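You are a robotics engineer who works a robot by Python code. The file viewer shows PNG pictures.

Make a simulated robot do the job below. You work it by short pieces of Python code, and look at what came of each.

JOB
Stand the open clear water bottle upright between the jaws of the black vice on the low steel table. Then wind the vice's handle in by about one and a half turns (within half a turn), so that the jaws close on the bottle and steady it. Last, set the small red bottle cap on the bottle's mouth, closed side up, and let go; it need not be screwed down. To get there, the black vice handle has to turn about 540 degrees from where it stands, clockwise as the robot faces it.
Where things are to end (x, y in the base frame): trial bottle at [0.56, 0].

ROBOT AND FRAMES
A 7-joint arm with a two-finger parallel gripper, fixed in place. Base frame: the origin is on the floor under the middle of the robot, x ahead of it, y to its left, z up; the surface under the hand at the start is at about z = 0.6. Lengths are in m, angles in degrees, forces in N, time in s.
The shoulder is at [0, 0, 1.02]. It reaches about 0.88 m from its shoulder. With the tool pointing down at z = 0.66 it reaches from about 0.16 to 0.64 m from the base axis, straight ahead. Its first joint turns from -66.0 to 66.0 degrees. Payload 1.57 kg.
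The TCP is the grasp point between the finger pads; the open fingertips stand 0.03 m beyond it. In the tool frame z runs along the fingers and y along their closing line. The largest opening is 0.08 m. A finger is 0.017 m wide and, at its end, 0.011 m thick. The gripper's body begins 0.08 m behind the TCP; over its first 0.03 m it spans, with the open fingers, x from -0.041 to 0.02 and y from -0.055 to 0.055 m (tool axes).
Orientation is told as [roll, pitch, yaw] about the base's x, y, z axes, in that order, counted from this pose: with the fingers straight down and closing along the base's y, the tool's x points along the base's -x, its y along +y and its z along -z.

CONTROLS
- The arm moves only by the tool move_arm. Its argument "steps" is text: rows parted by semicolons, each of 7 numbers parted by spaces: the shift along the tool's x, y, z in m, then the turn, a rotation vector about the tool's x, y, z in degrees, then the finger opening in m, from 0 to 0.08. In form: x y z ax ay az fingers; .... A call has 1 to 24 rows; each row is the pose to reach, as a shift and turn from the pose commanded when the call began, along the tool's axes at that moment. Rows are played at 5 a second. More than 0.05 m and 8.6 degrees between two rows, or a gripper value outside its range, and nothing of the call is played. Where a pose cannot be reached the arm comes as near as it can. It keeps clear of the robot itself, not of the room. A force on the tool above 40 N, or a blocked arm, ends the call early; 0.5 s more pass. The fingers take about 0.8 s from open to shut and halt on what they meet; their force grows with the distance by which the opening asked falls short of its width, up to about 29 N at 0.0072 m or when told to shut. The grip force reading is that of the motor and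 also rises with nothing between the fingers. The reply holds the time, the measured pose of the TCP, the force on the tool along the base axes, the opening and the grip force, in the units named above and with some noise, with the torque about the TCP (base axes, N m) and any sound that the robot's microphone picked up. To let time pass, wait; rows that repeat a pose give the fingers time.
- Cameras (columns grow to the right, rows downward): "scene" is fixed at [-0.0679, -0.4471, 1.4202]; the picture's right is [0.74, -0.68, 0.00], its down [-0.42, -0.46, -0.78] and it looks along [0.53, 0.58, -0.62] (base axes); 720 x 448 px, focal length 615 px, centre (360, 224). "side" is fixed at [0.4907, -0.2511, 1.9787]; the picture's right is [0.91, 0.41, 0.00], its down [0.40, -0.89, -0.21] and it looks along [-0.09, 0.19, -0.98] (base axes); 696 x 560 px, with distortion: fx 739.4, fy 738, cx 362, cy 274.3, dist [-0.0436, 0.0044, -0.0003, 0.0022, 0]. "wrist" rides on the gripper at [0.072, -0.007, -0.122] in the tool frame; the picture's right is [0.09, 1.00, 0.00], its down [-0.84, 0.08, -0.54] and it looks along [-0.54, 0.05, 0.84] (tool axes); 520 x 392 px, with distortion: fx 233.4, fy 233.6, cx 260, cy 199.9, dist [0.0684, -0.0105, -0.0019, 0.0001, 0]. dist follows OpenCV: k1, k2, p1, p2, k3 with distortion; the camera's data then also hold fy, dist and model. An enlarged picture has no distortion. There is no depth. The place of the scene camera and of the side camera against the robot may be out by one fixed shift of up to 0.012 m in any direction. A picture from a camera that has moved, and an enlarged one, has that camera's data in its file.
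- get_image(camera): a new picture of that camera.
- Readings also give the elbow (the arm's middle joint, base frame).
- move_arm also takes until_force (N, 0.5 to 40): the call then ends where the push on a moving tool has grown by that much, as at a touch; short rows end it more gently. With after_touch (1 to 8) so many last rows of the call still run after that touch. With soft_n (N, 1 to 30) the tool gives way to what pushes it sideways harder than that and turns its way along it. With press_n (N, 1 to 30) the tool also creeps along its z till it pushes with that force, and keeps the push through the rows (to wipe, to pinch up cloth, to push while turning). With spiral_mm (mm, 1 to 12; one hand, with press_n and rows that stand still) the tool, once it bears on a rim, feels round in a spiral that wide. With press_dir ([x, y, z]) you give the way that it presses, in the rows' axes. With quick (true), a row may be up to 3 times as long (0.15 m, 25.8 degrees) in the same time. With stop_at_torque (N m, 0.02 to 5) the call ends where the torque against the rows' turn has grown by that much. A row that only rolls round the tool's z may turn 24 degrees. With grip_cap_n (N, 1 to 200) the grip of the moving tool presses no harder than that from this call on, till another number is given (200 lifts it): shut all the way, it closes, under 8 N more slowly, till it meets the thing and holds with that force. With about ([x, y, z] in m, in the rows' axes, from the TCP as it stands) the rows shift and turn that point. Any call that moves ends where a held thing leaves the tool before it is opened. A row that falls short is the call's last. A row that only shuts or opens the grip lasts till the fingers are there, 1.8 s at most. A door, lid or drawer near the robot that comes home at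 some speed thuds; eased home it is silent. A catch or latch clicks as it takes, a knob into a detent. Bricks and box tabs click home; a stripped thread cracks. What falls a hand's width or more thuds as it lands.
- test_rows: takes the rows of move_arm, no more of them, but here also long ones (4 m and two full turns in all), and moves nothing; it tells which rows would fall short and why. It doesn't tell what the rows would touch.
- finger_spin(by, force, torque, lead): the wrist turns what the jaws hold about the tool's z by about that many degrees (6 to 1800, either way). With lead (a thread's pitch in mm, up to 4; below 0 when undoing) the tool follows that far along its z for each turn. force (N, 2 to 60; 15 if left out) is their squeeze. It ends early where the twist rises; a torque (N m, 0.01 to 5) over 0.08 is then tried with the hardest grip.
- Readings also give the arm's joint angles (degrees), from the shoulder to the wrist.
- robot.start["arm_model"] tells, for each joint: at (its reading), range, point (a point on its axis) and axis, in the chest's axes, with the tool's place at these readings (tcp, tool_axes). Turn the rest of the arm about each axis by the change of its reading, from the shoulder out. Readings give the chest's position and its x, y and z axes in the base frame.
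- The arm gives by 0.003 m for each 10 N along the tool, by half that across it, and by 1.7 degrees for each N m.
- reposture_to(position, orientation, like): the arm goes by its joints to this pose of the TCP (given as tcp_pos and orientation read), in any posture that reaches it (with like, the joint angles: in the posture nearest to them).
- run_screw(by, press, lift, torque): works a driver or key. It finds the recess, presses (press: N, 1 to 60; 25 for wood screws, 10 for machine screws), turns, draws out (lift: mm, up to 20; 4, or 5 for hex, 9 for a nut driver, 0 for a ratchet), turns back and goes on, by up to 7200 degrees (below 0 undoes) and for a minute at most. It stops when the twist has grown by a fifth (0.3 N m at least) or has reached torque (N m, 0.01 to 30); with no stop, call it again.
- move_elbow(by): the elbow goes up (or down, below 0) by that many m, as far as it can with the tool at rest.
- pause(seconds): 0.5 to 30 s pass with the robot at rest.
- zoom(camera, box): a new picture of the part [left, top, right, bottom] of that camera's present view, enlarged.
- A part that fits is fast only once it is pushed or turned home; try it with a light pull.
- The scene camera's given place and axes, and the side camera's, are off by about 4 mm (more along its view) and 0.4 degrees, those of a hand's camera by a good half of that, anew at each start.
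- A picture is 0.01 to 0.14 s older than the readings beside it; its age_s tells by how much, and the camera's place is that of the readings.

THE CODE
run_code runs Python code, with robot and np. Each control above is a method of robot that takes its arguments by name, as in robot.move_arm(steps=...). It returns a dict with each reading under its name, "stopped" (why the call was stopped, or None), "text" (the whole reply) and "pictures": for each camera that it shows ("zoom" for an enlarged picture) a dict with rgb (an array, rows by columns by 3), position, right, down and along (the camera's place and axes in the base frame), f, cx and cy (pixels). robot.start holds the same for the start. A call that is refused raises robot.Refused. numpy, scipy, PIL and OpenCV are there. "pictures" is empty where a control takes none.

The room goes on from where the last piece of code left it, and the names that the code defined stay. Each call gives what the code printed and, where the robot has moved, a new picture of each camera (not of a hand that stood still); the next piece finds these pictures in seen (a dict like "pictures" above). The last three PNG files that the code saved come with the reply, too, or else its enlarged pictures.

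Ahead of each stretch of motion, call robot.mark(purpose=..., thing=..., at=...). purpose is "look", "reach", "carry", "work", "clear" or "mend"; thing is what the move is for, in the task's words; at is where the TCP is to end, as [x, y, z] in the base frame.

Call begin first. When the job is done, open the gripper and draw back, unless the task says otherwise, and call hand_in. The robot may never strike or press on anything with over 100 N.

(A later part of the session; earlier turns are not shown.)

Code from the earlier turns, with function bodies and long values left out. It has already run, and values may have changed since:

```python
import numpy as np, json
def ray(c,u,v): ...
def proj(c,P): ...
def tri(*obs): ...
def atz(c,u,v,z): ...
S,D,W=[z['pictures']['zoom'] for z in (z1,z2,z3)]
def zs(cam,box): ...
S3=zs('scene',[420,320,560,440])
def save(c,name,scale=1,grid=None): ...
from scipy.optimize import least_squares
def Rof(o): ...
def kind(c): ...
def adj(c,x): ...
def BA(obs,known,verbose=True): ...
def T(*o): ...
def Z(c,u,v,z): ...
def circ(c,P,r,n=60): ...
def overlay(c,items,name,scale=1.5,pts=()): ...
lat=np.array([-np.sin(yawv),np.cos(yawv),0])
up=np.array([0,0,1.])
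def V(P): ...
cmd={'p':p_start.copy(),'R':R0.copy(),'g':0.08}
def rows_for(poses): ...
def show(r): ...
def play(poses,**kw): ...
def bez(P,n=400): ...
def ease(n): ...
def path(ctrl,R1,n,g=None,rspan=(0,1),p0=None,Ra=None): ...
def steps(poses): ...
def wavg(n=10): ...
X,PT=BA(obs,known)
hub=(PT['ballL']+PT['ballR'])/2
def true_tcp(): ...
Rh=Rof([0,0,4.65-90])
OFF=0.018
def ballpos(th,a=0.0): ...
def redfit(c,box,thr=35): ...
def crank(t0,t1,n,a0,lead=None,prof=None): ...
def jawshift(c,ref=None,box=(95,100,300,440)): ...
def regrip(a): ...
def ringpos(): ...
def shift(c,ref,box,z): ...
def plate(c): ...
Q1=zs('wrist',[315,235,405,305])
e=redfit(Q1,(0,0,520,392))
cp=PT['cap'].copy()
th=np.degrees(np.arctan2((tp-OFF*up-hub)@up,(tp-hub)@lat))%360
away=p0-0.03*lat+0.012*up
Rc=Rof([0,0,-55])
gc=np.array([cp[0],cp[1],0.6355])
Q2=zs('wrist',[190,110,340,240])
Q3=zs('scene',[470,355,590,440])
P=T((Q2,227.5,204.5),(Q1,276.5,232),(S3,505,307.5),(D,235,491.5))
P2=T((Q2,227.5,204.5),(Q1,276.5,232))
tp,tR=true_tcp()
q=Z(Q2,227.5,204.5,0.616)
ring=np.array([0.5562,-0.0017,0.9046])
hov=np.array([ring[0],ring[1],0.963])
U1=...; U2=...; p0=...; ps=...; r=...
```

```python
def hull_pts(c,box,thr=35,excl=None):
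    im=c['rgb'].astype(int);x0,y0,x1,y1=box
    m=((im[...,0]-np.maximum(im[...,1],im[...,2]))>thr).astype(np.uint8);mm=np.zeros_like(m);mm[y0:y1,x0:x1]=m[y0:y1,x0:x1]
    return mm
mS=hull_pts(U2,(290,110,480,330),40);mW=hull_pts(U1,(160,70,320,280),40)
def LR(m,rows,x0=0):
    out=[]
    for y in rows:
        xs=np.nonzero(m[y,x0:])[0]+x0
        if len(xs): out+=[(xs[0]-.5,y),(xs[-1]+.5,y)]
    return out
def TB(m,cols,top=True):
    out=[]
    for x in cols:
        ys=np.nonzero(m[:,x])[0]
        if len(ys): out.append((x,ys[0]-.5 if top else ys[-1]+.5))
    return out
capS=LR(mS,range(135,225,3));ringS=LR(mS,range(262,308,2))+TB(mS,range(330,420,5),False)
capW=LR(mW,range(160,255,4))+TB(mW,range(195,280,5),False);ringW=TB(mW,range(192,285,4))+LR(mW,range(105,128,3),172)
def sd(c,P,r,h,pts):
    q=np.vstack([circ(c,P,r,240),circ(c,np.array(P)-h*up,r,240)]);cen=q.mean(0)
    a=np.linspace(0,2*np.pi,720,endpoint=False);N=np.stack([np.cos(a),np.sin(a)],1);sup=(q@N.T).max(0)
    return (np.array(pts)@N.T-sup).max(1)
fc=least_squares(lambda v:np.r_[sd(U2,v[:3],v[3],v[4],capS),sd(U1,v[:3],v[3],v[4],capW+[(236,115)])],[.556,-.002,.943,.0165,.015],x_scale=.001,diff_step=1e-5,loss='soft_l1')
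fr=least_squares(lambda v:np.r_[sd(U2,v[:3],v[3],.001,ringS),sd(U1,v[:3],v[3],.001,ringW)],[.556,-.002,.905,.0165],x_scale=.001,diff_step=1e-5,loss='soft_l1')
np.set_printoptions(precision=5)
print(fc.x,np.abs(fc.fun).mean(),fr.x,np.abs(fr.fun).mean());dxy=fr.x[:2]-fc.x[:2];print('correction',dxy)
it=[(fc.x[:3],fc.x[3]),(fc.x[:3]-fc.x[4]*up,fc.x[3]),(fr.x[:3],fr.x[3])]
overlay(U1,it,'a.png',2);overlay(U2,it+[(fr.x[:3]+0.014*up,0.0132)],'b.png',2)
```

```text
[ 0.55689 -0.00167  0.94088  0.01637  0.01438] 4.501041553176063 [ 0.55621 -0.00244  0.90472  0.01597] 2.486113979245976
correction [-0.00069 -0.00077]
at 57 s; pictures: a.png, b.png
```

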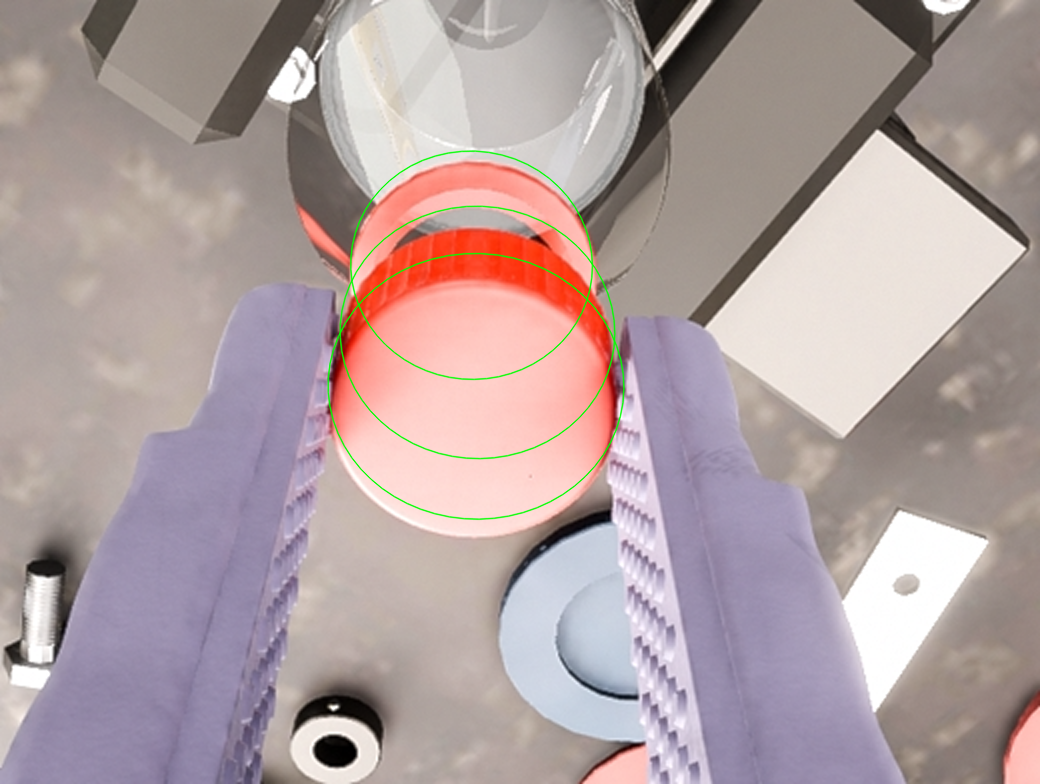

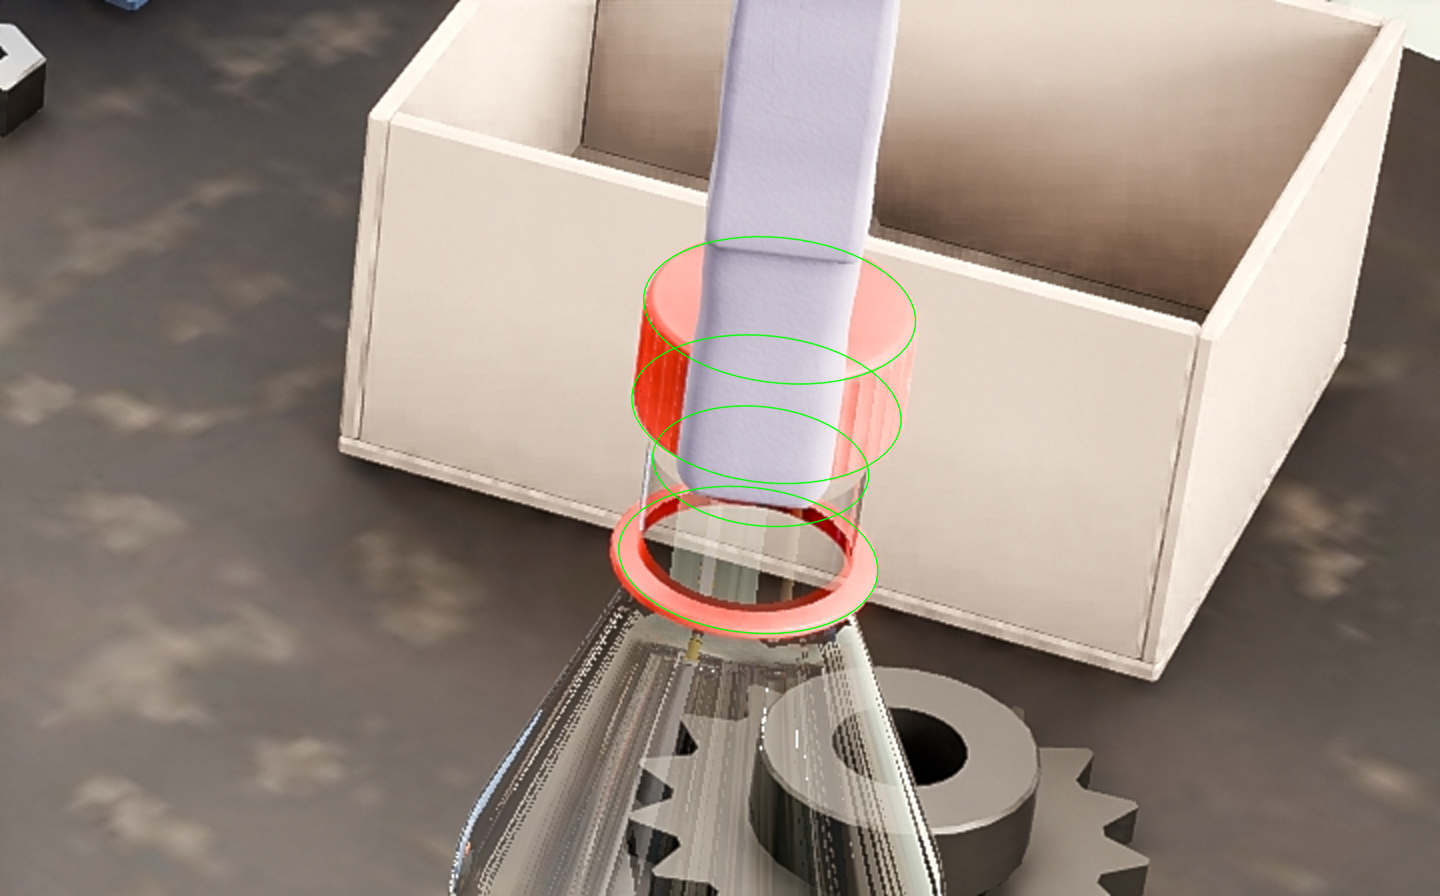

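```python
def joint(v):
    c=dict(U1);c['position']=U1['position']+v[9]*U1['down']+v[10]*U1['along']
    return np.r_[sd(U2,v[:3],v[3],v[4],capS),sd(c,v[:3],v[3],v[4],capW+[(236,115)]*3),sd(U2,v[5:8],v[8],.001,ringS),sd(c,v[5:8],v[8],.001,ringW),v[10]/0.002]
v0=np.r_[fc.x,fr.x,0,0]
fj=least_squares(lambda u:joint(v0+u*1e-3),np.zeros(11),diff_step=None,loss='soft_l1',jac='3-point')
v=v0+fj.x*1e-3;print(v,np.abs(fj.fun).mean());dxy=v[5:7]-v[:2];print('correction',dxy,'tool',Rc.T@np.r_[dxy,0])
c=dict(U1);c['position']=U1['position']+v[9]*U1['down']+v[10]*U1['along']
it=[(v[:3],v[3]),(v[:3]-v[4]*up,v[3]),(v[5:8],v[8])]
U3=zs('side',[420,255,536,348])
overlay(c,it,'a.png',2);overlay(U2,it+[(v[5:8]+0.014*up,0.0132)],'b.png',2);overlay(U3,it,'c.png',1.5)
```

```text
[ 0.55671 -0.00177  0.94059  0.01655  0.01354  0.55585 -0.00187  0.90508
  0.01663 -0.00112 -0.00504] 2.644467536068344
correction [-0.00086 -0.0001 ] tool [ 0.00041 -0.00076  0.     ]
at 57 s; pictures: a.png, b.png, c.png
```

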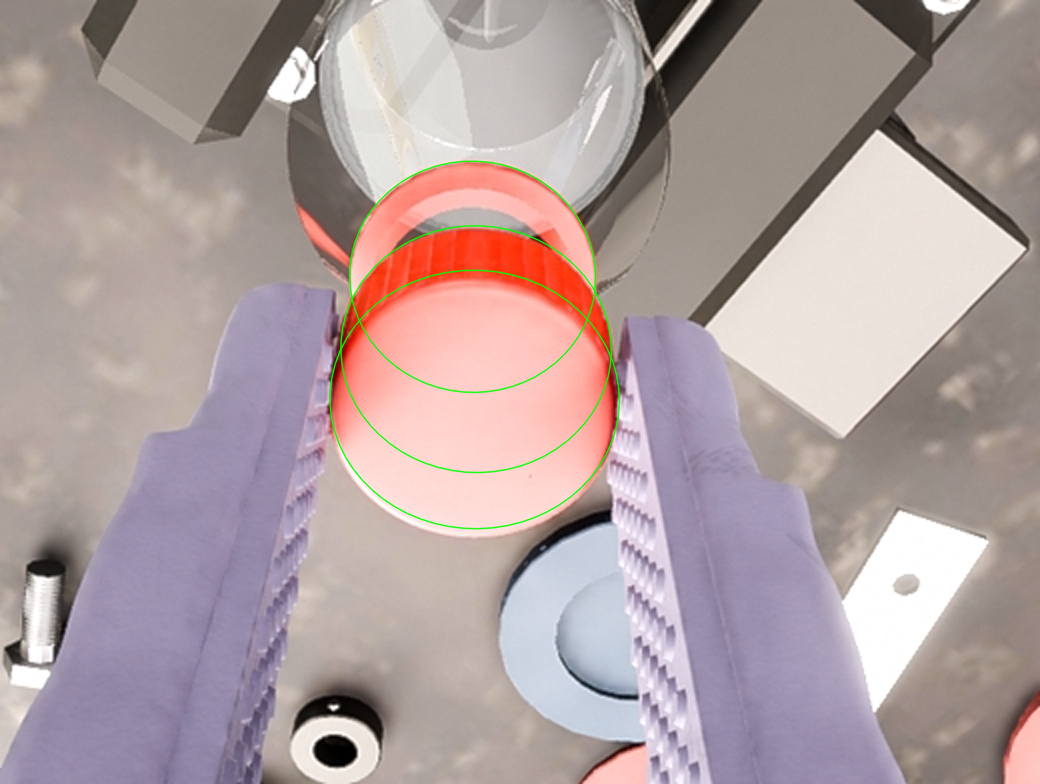

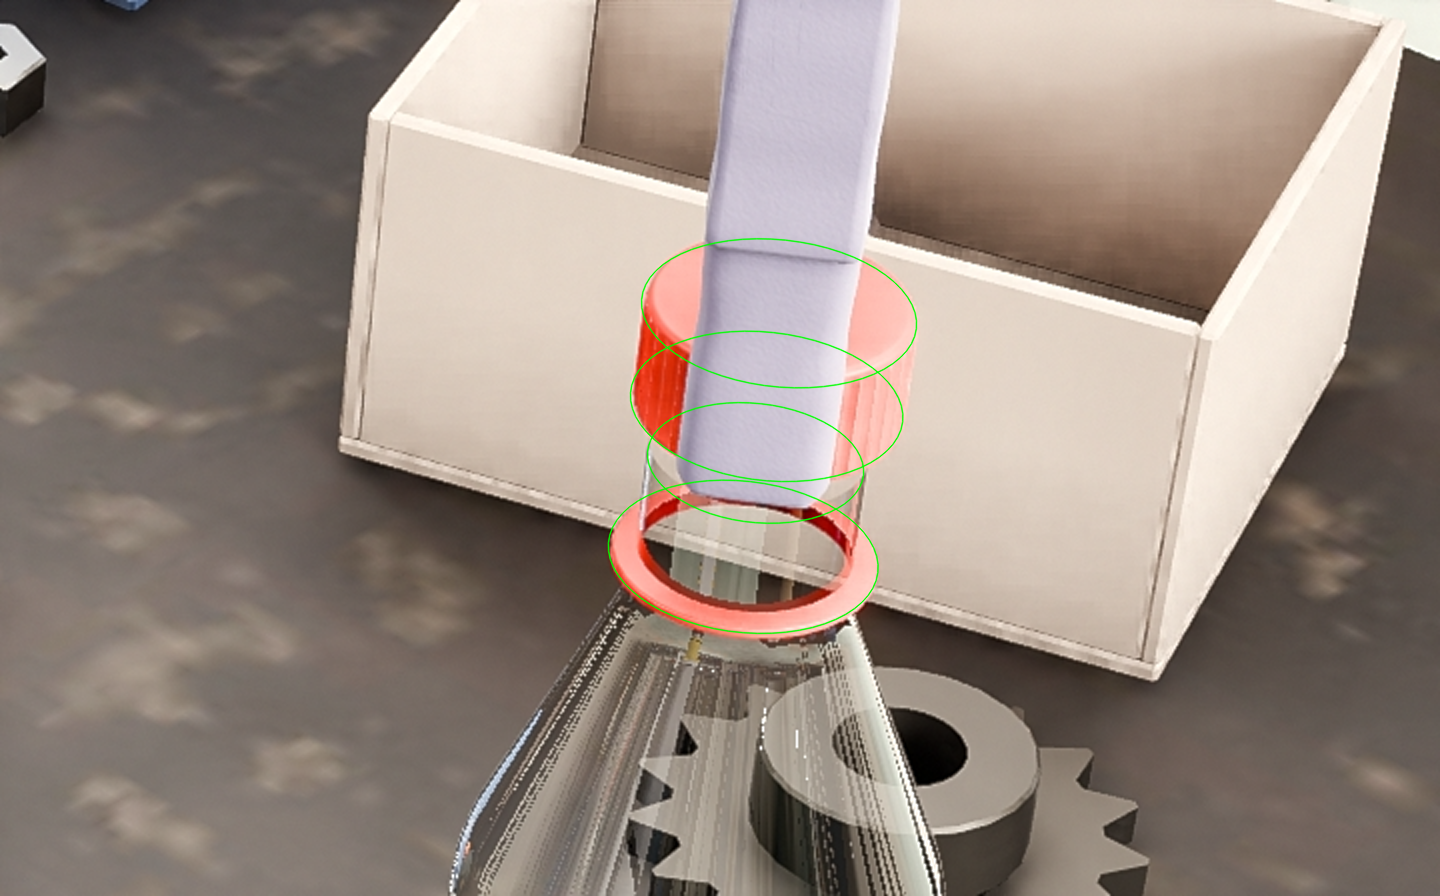

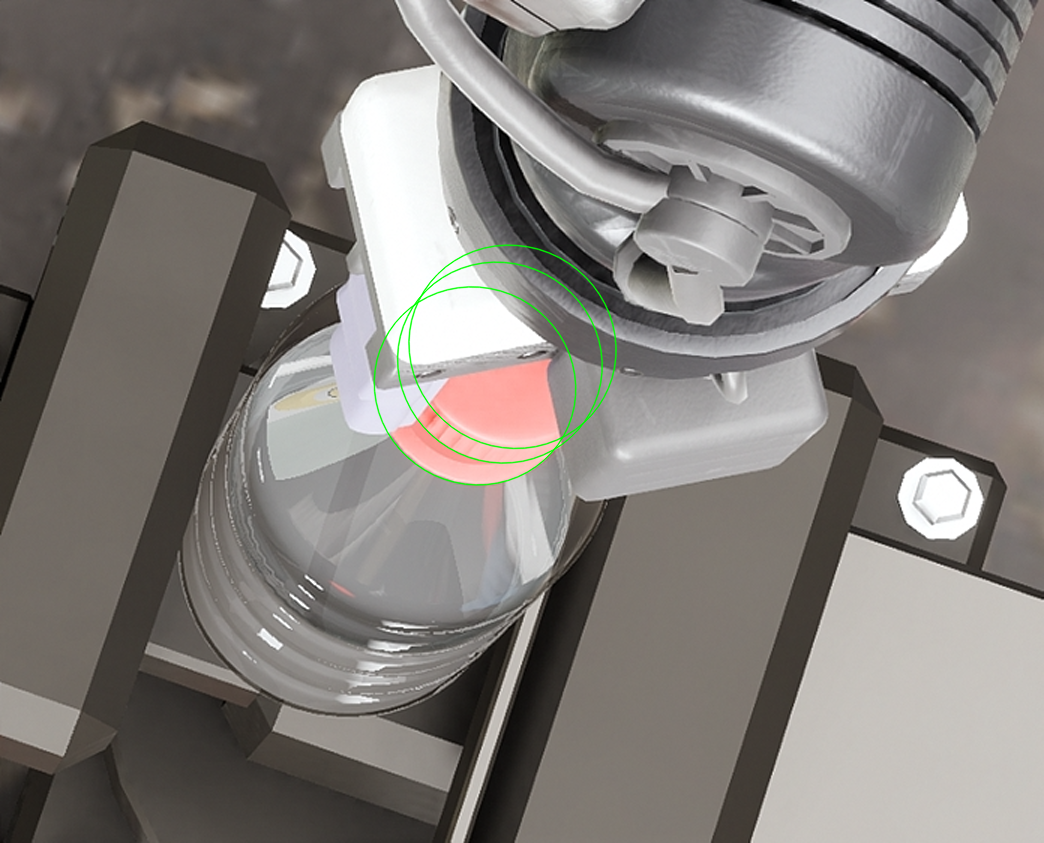

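```python
p0=cmd['p'].copy();tgt=p0[:2]+np.array([-0.0008,0.0])
dz=[0.002,0.0045,0.007,0.009,0.011,0.013,0.015,0.017,0.019,0.021,0.023,0.025]
ps=[(np.r_[p0[:2]+(tgt-p0[:2])*min(1,(i+1)/2),p0[2]-d],Rc,0.0) for i,d in enumerate(dz)]
r=play(ps,until_force=3)
tp,tR=true_tcp();print(tp,'cap bottom',tp[2]-0.0348)
Y1=zs('wrist',[190,110,340,240]);Y2=zs('scene',[400,145,520,220])
save(Y1,'a.png',2);save(Y2['rgb'][100:380,230:530],'b.png',3)
```

```text
{'stopped': "stopped in row 9: the force on the tool changed by as much as was asked; the commanded pose now lies on the row's line, as far along as the tool got", 'clock': 58.7, 'tcp_pos': [0.5558, -0.0014, 0.9462], 'orientation': [-0.1, -0.1, -55.2], 'contact_force': [0.2, 0.0, 1.0], 'moment': [-0.04, 0.02, -0.05], 'opening': 0.032, 'grasp_force': 11.1, 'joint angles': [0.1, 38.3, 13.4, 61.8, -0.1, 66.5, 55.2]}
["joints allow a turn about the tool's z of: [110.0, -220.0]", "stopped in row 9: the force on the tool changed by as much as was asked; the commanded pose now lies on the row's line, as far along as the tool got"]
[ 0.55545 -0.00257  0.94629] cap bottom 0.9114913580925501
at 59 s; pictures: scene, wrist, side, a.png, b.png
```

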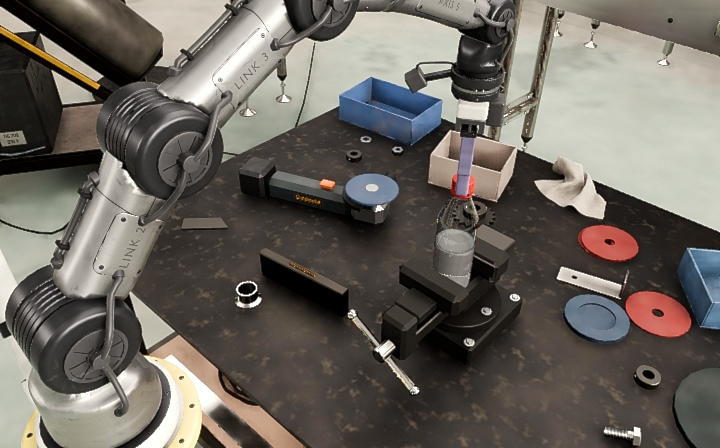

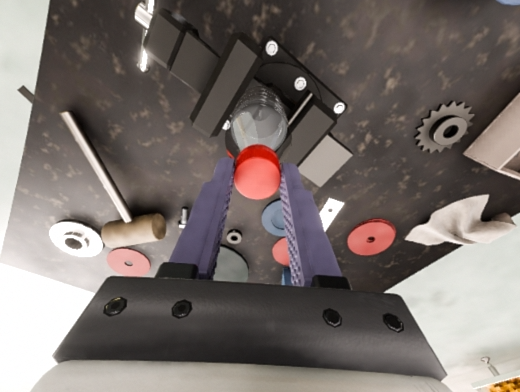

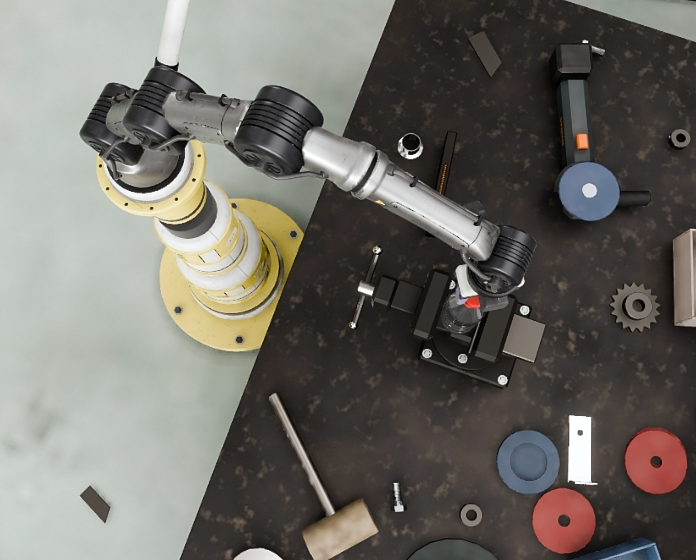

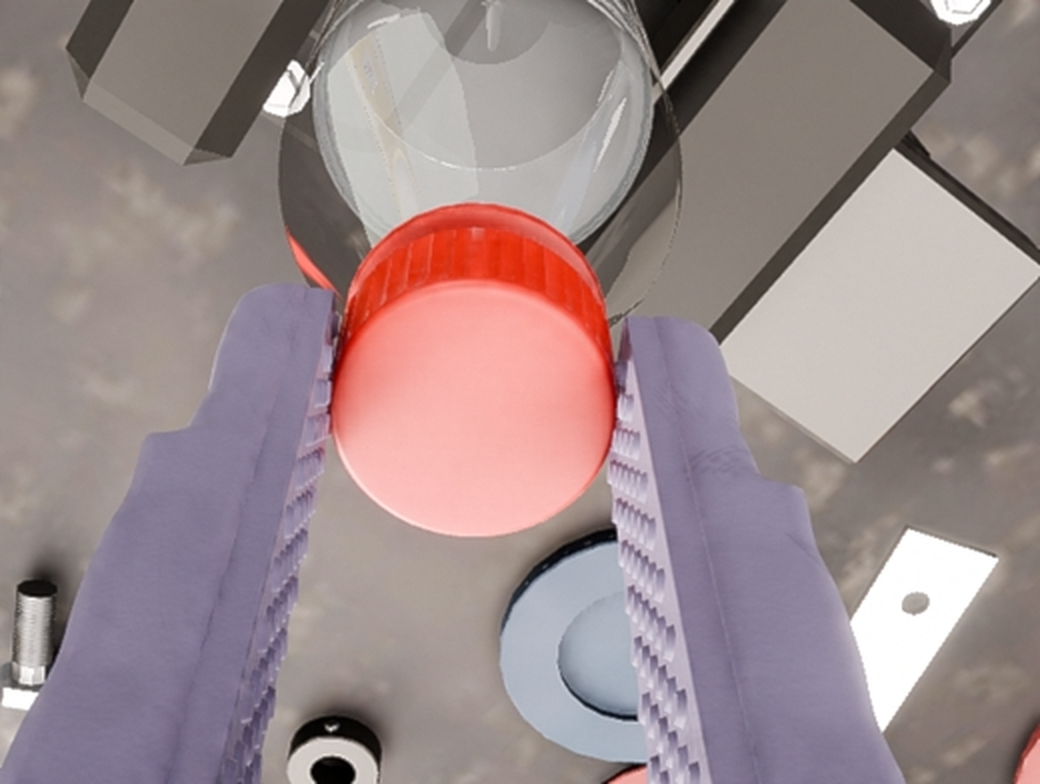

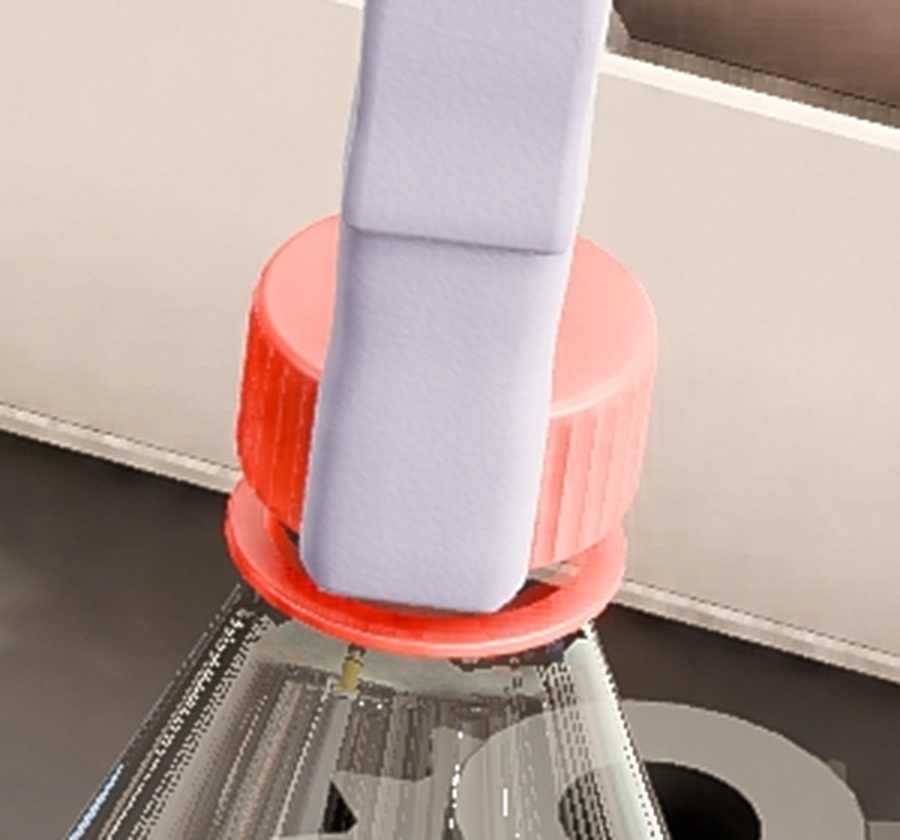

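```python
cmd['R']=Rc;p0=cmd['p'].copy();end=p0+np.array([-0.10,-0.02,0.09])
robot.mark(purpose='clear',thing='small red bottle cap',at=end.tolist())
ps=[(p0,Rc,0.055)]+path([p0+0.075*up,end],Rc,8,lambda t:min(0.08,0.055+0.06*t))
print(steps(ps));r=play(ps)
F1=zs('scene',[400,150,520,230]);F2=zs('side',[390,240,530,370]);F3=zs('scene',[320,160,560,420])
print('jaw',jawshift(F2))
```

```text
(np.float64(0.028739959456297284), np.float64(0.0))
{'stopped': None, 'clock': 61.1, 'tcp_pos': [0.4551, -0.0194, 1.0371], 'orientation': [0.0, -0.1, -55.2], 'contact_force': [0.0, -0.1, -1.1], 'moment': [0.03, -0.01, -0.02], 'opening': 0.08, 'grasp_force': 0.0, 'joint angles': [2.6, 16.6, 15.6, 79.5, -0.1, 68.2, 52.7]}
["joints allow a turn about the tool's z of: [120.0, -220.0]"]
jaw [(0.01665, 0.18), (0.00943, 0.99)]
at 61 s; pictures: scene, wrist, side, 123_zoom.png, 124_zoom.png, 125_zoom.png
```

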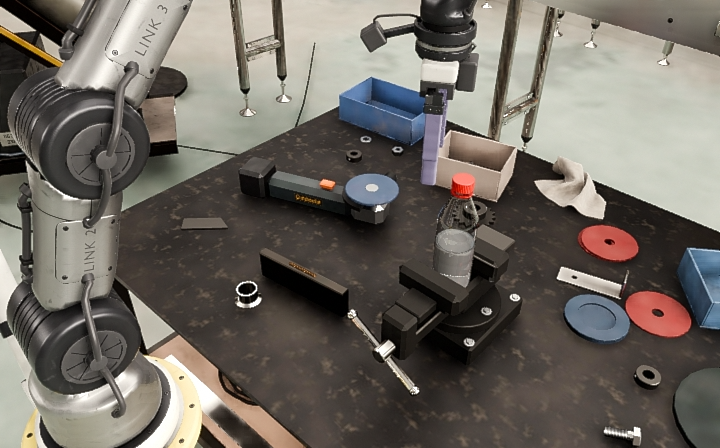

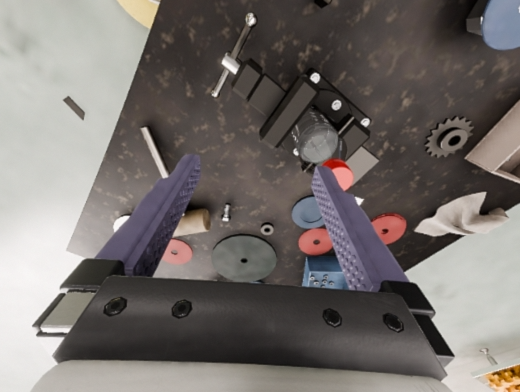

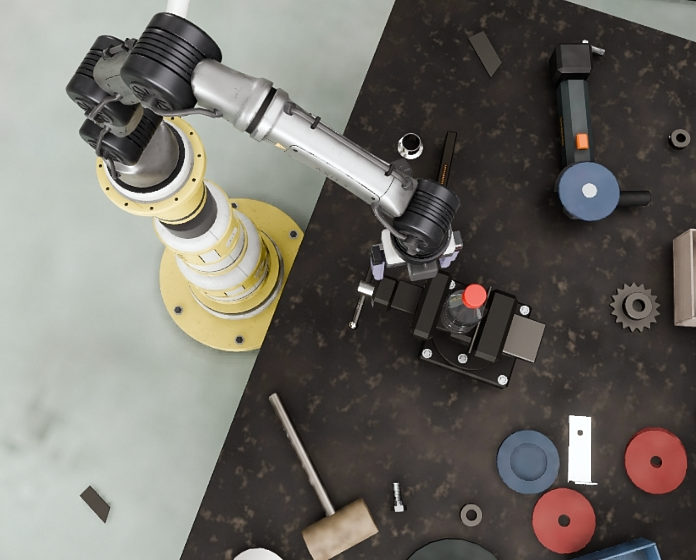

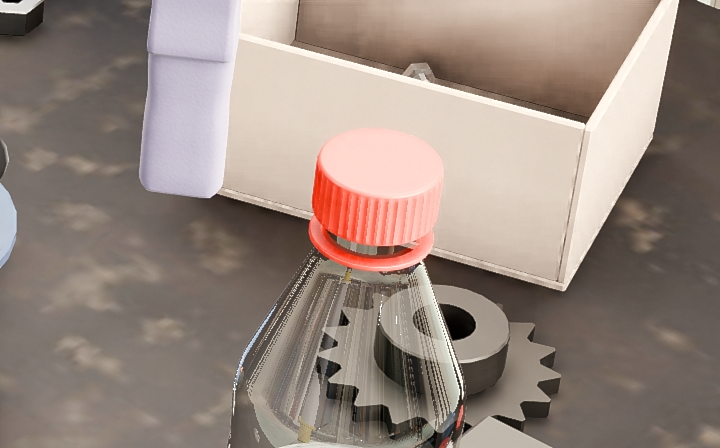

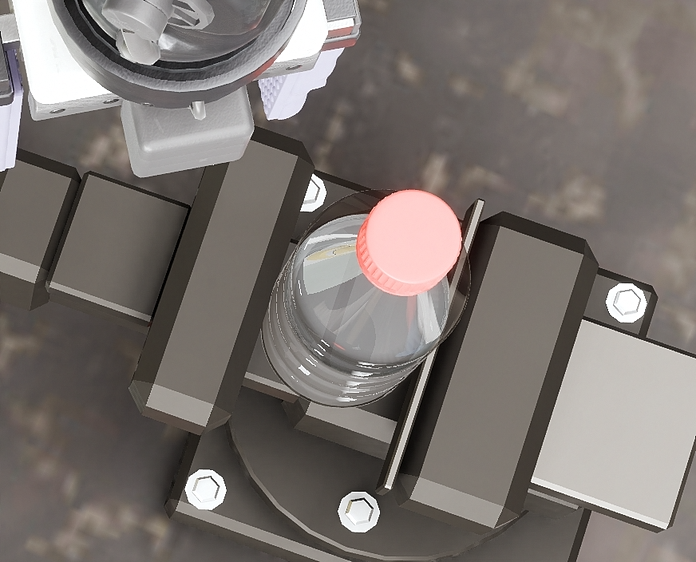

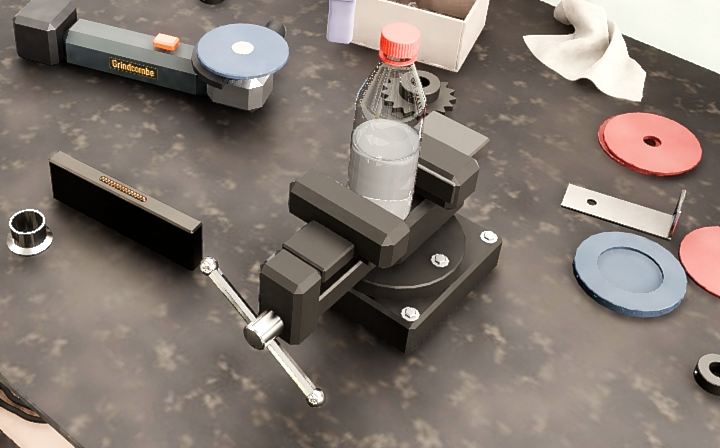

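Request:
hand_in()

```text
Handed in.
```

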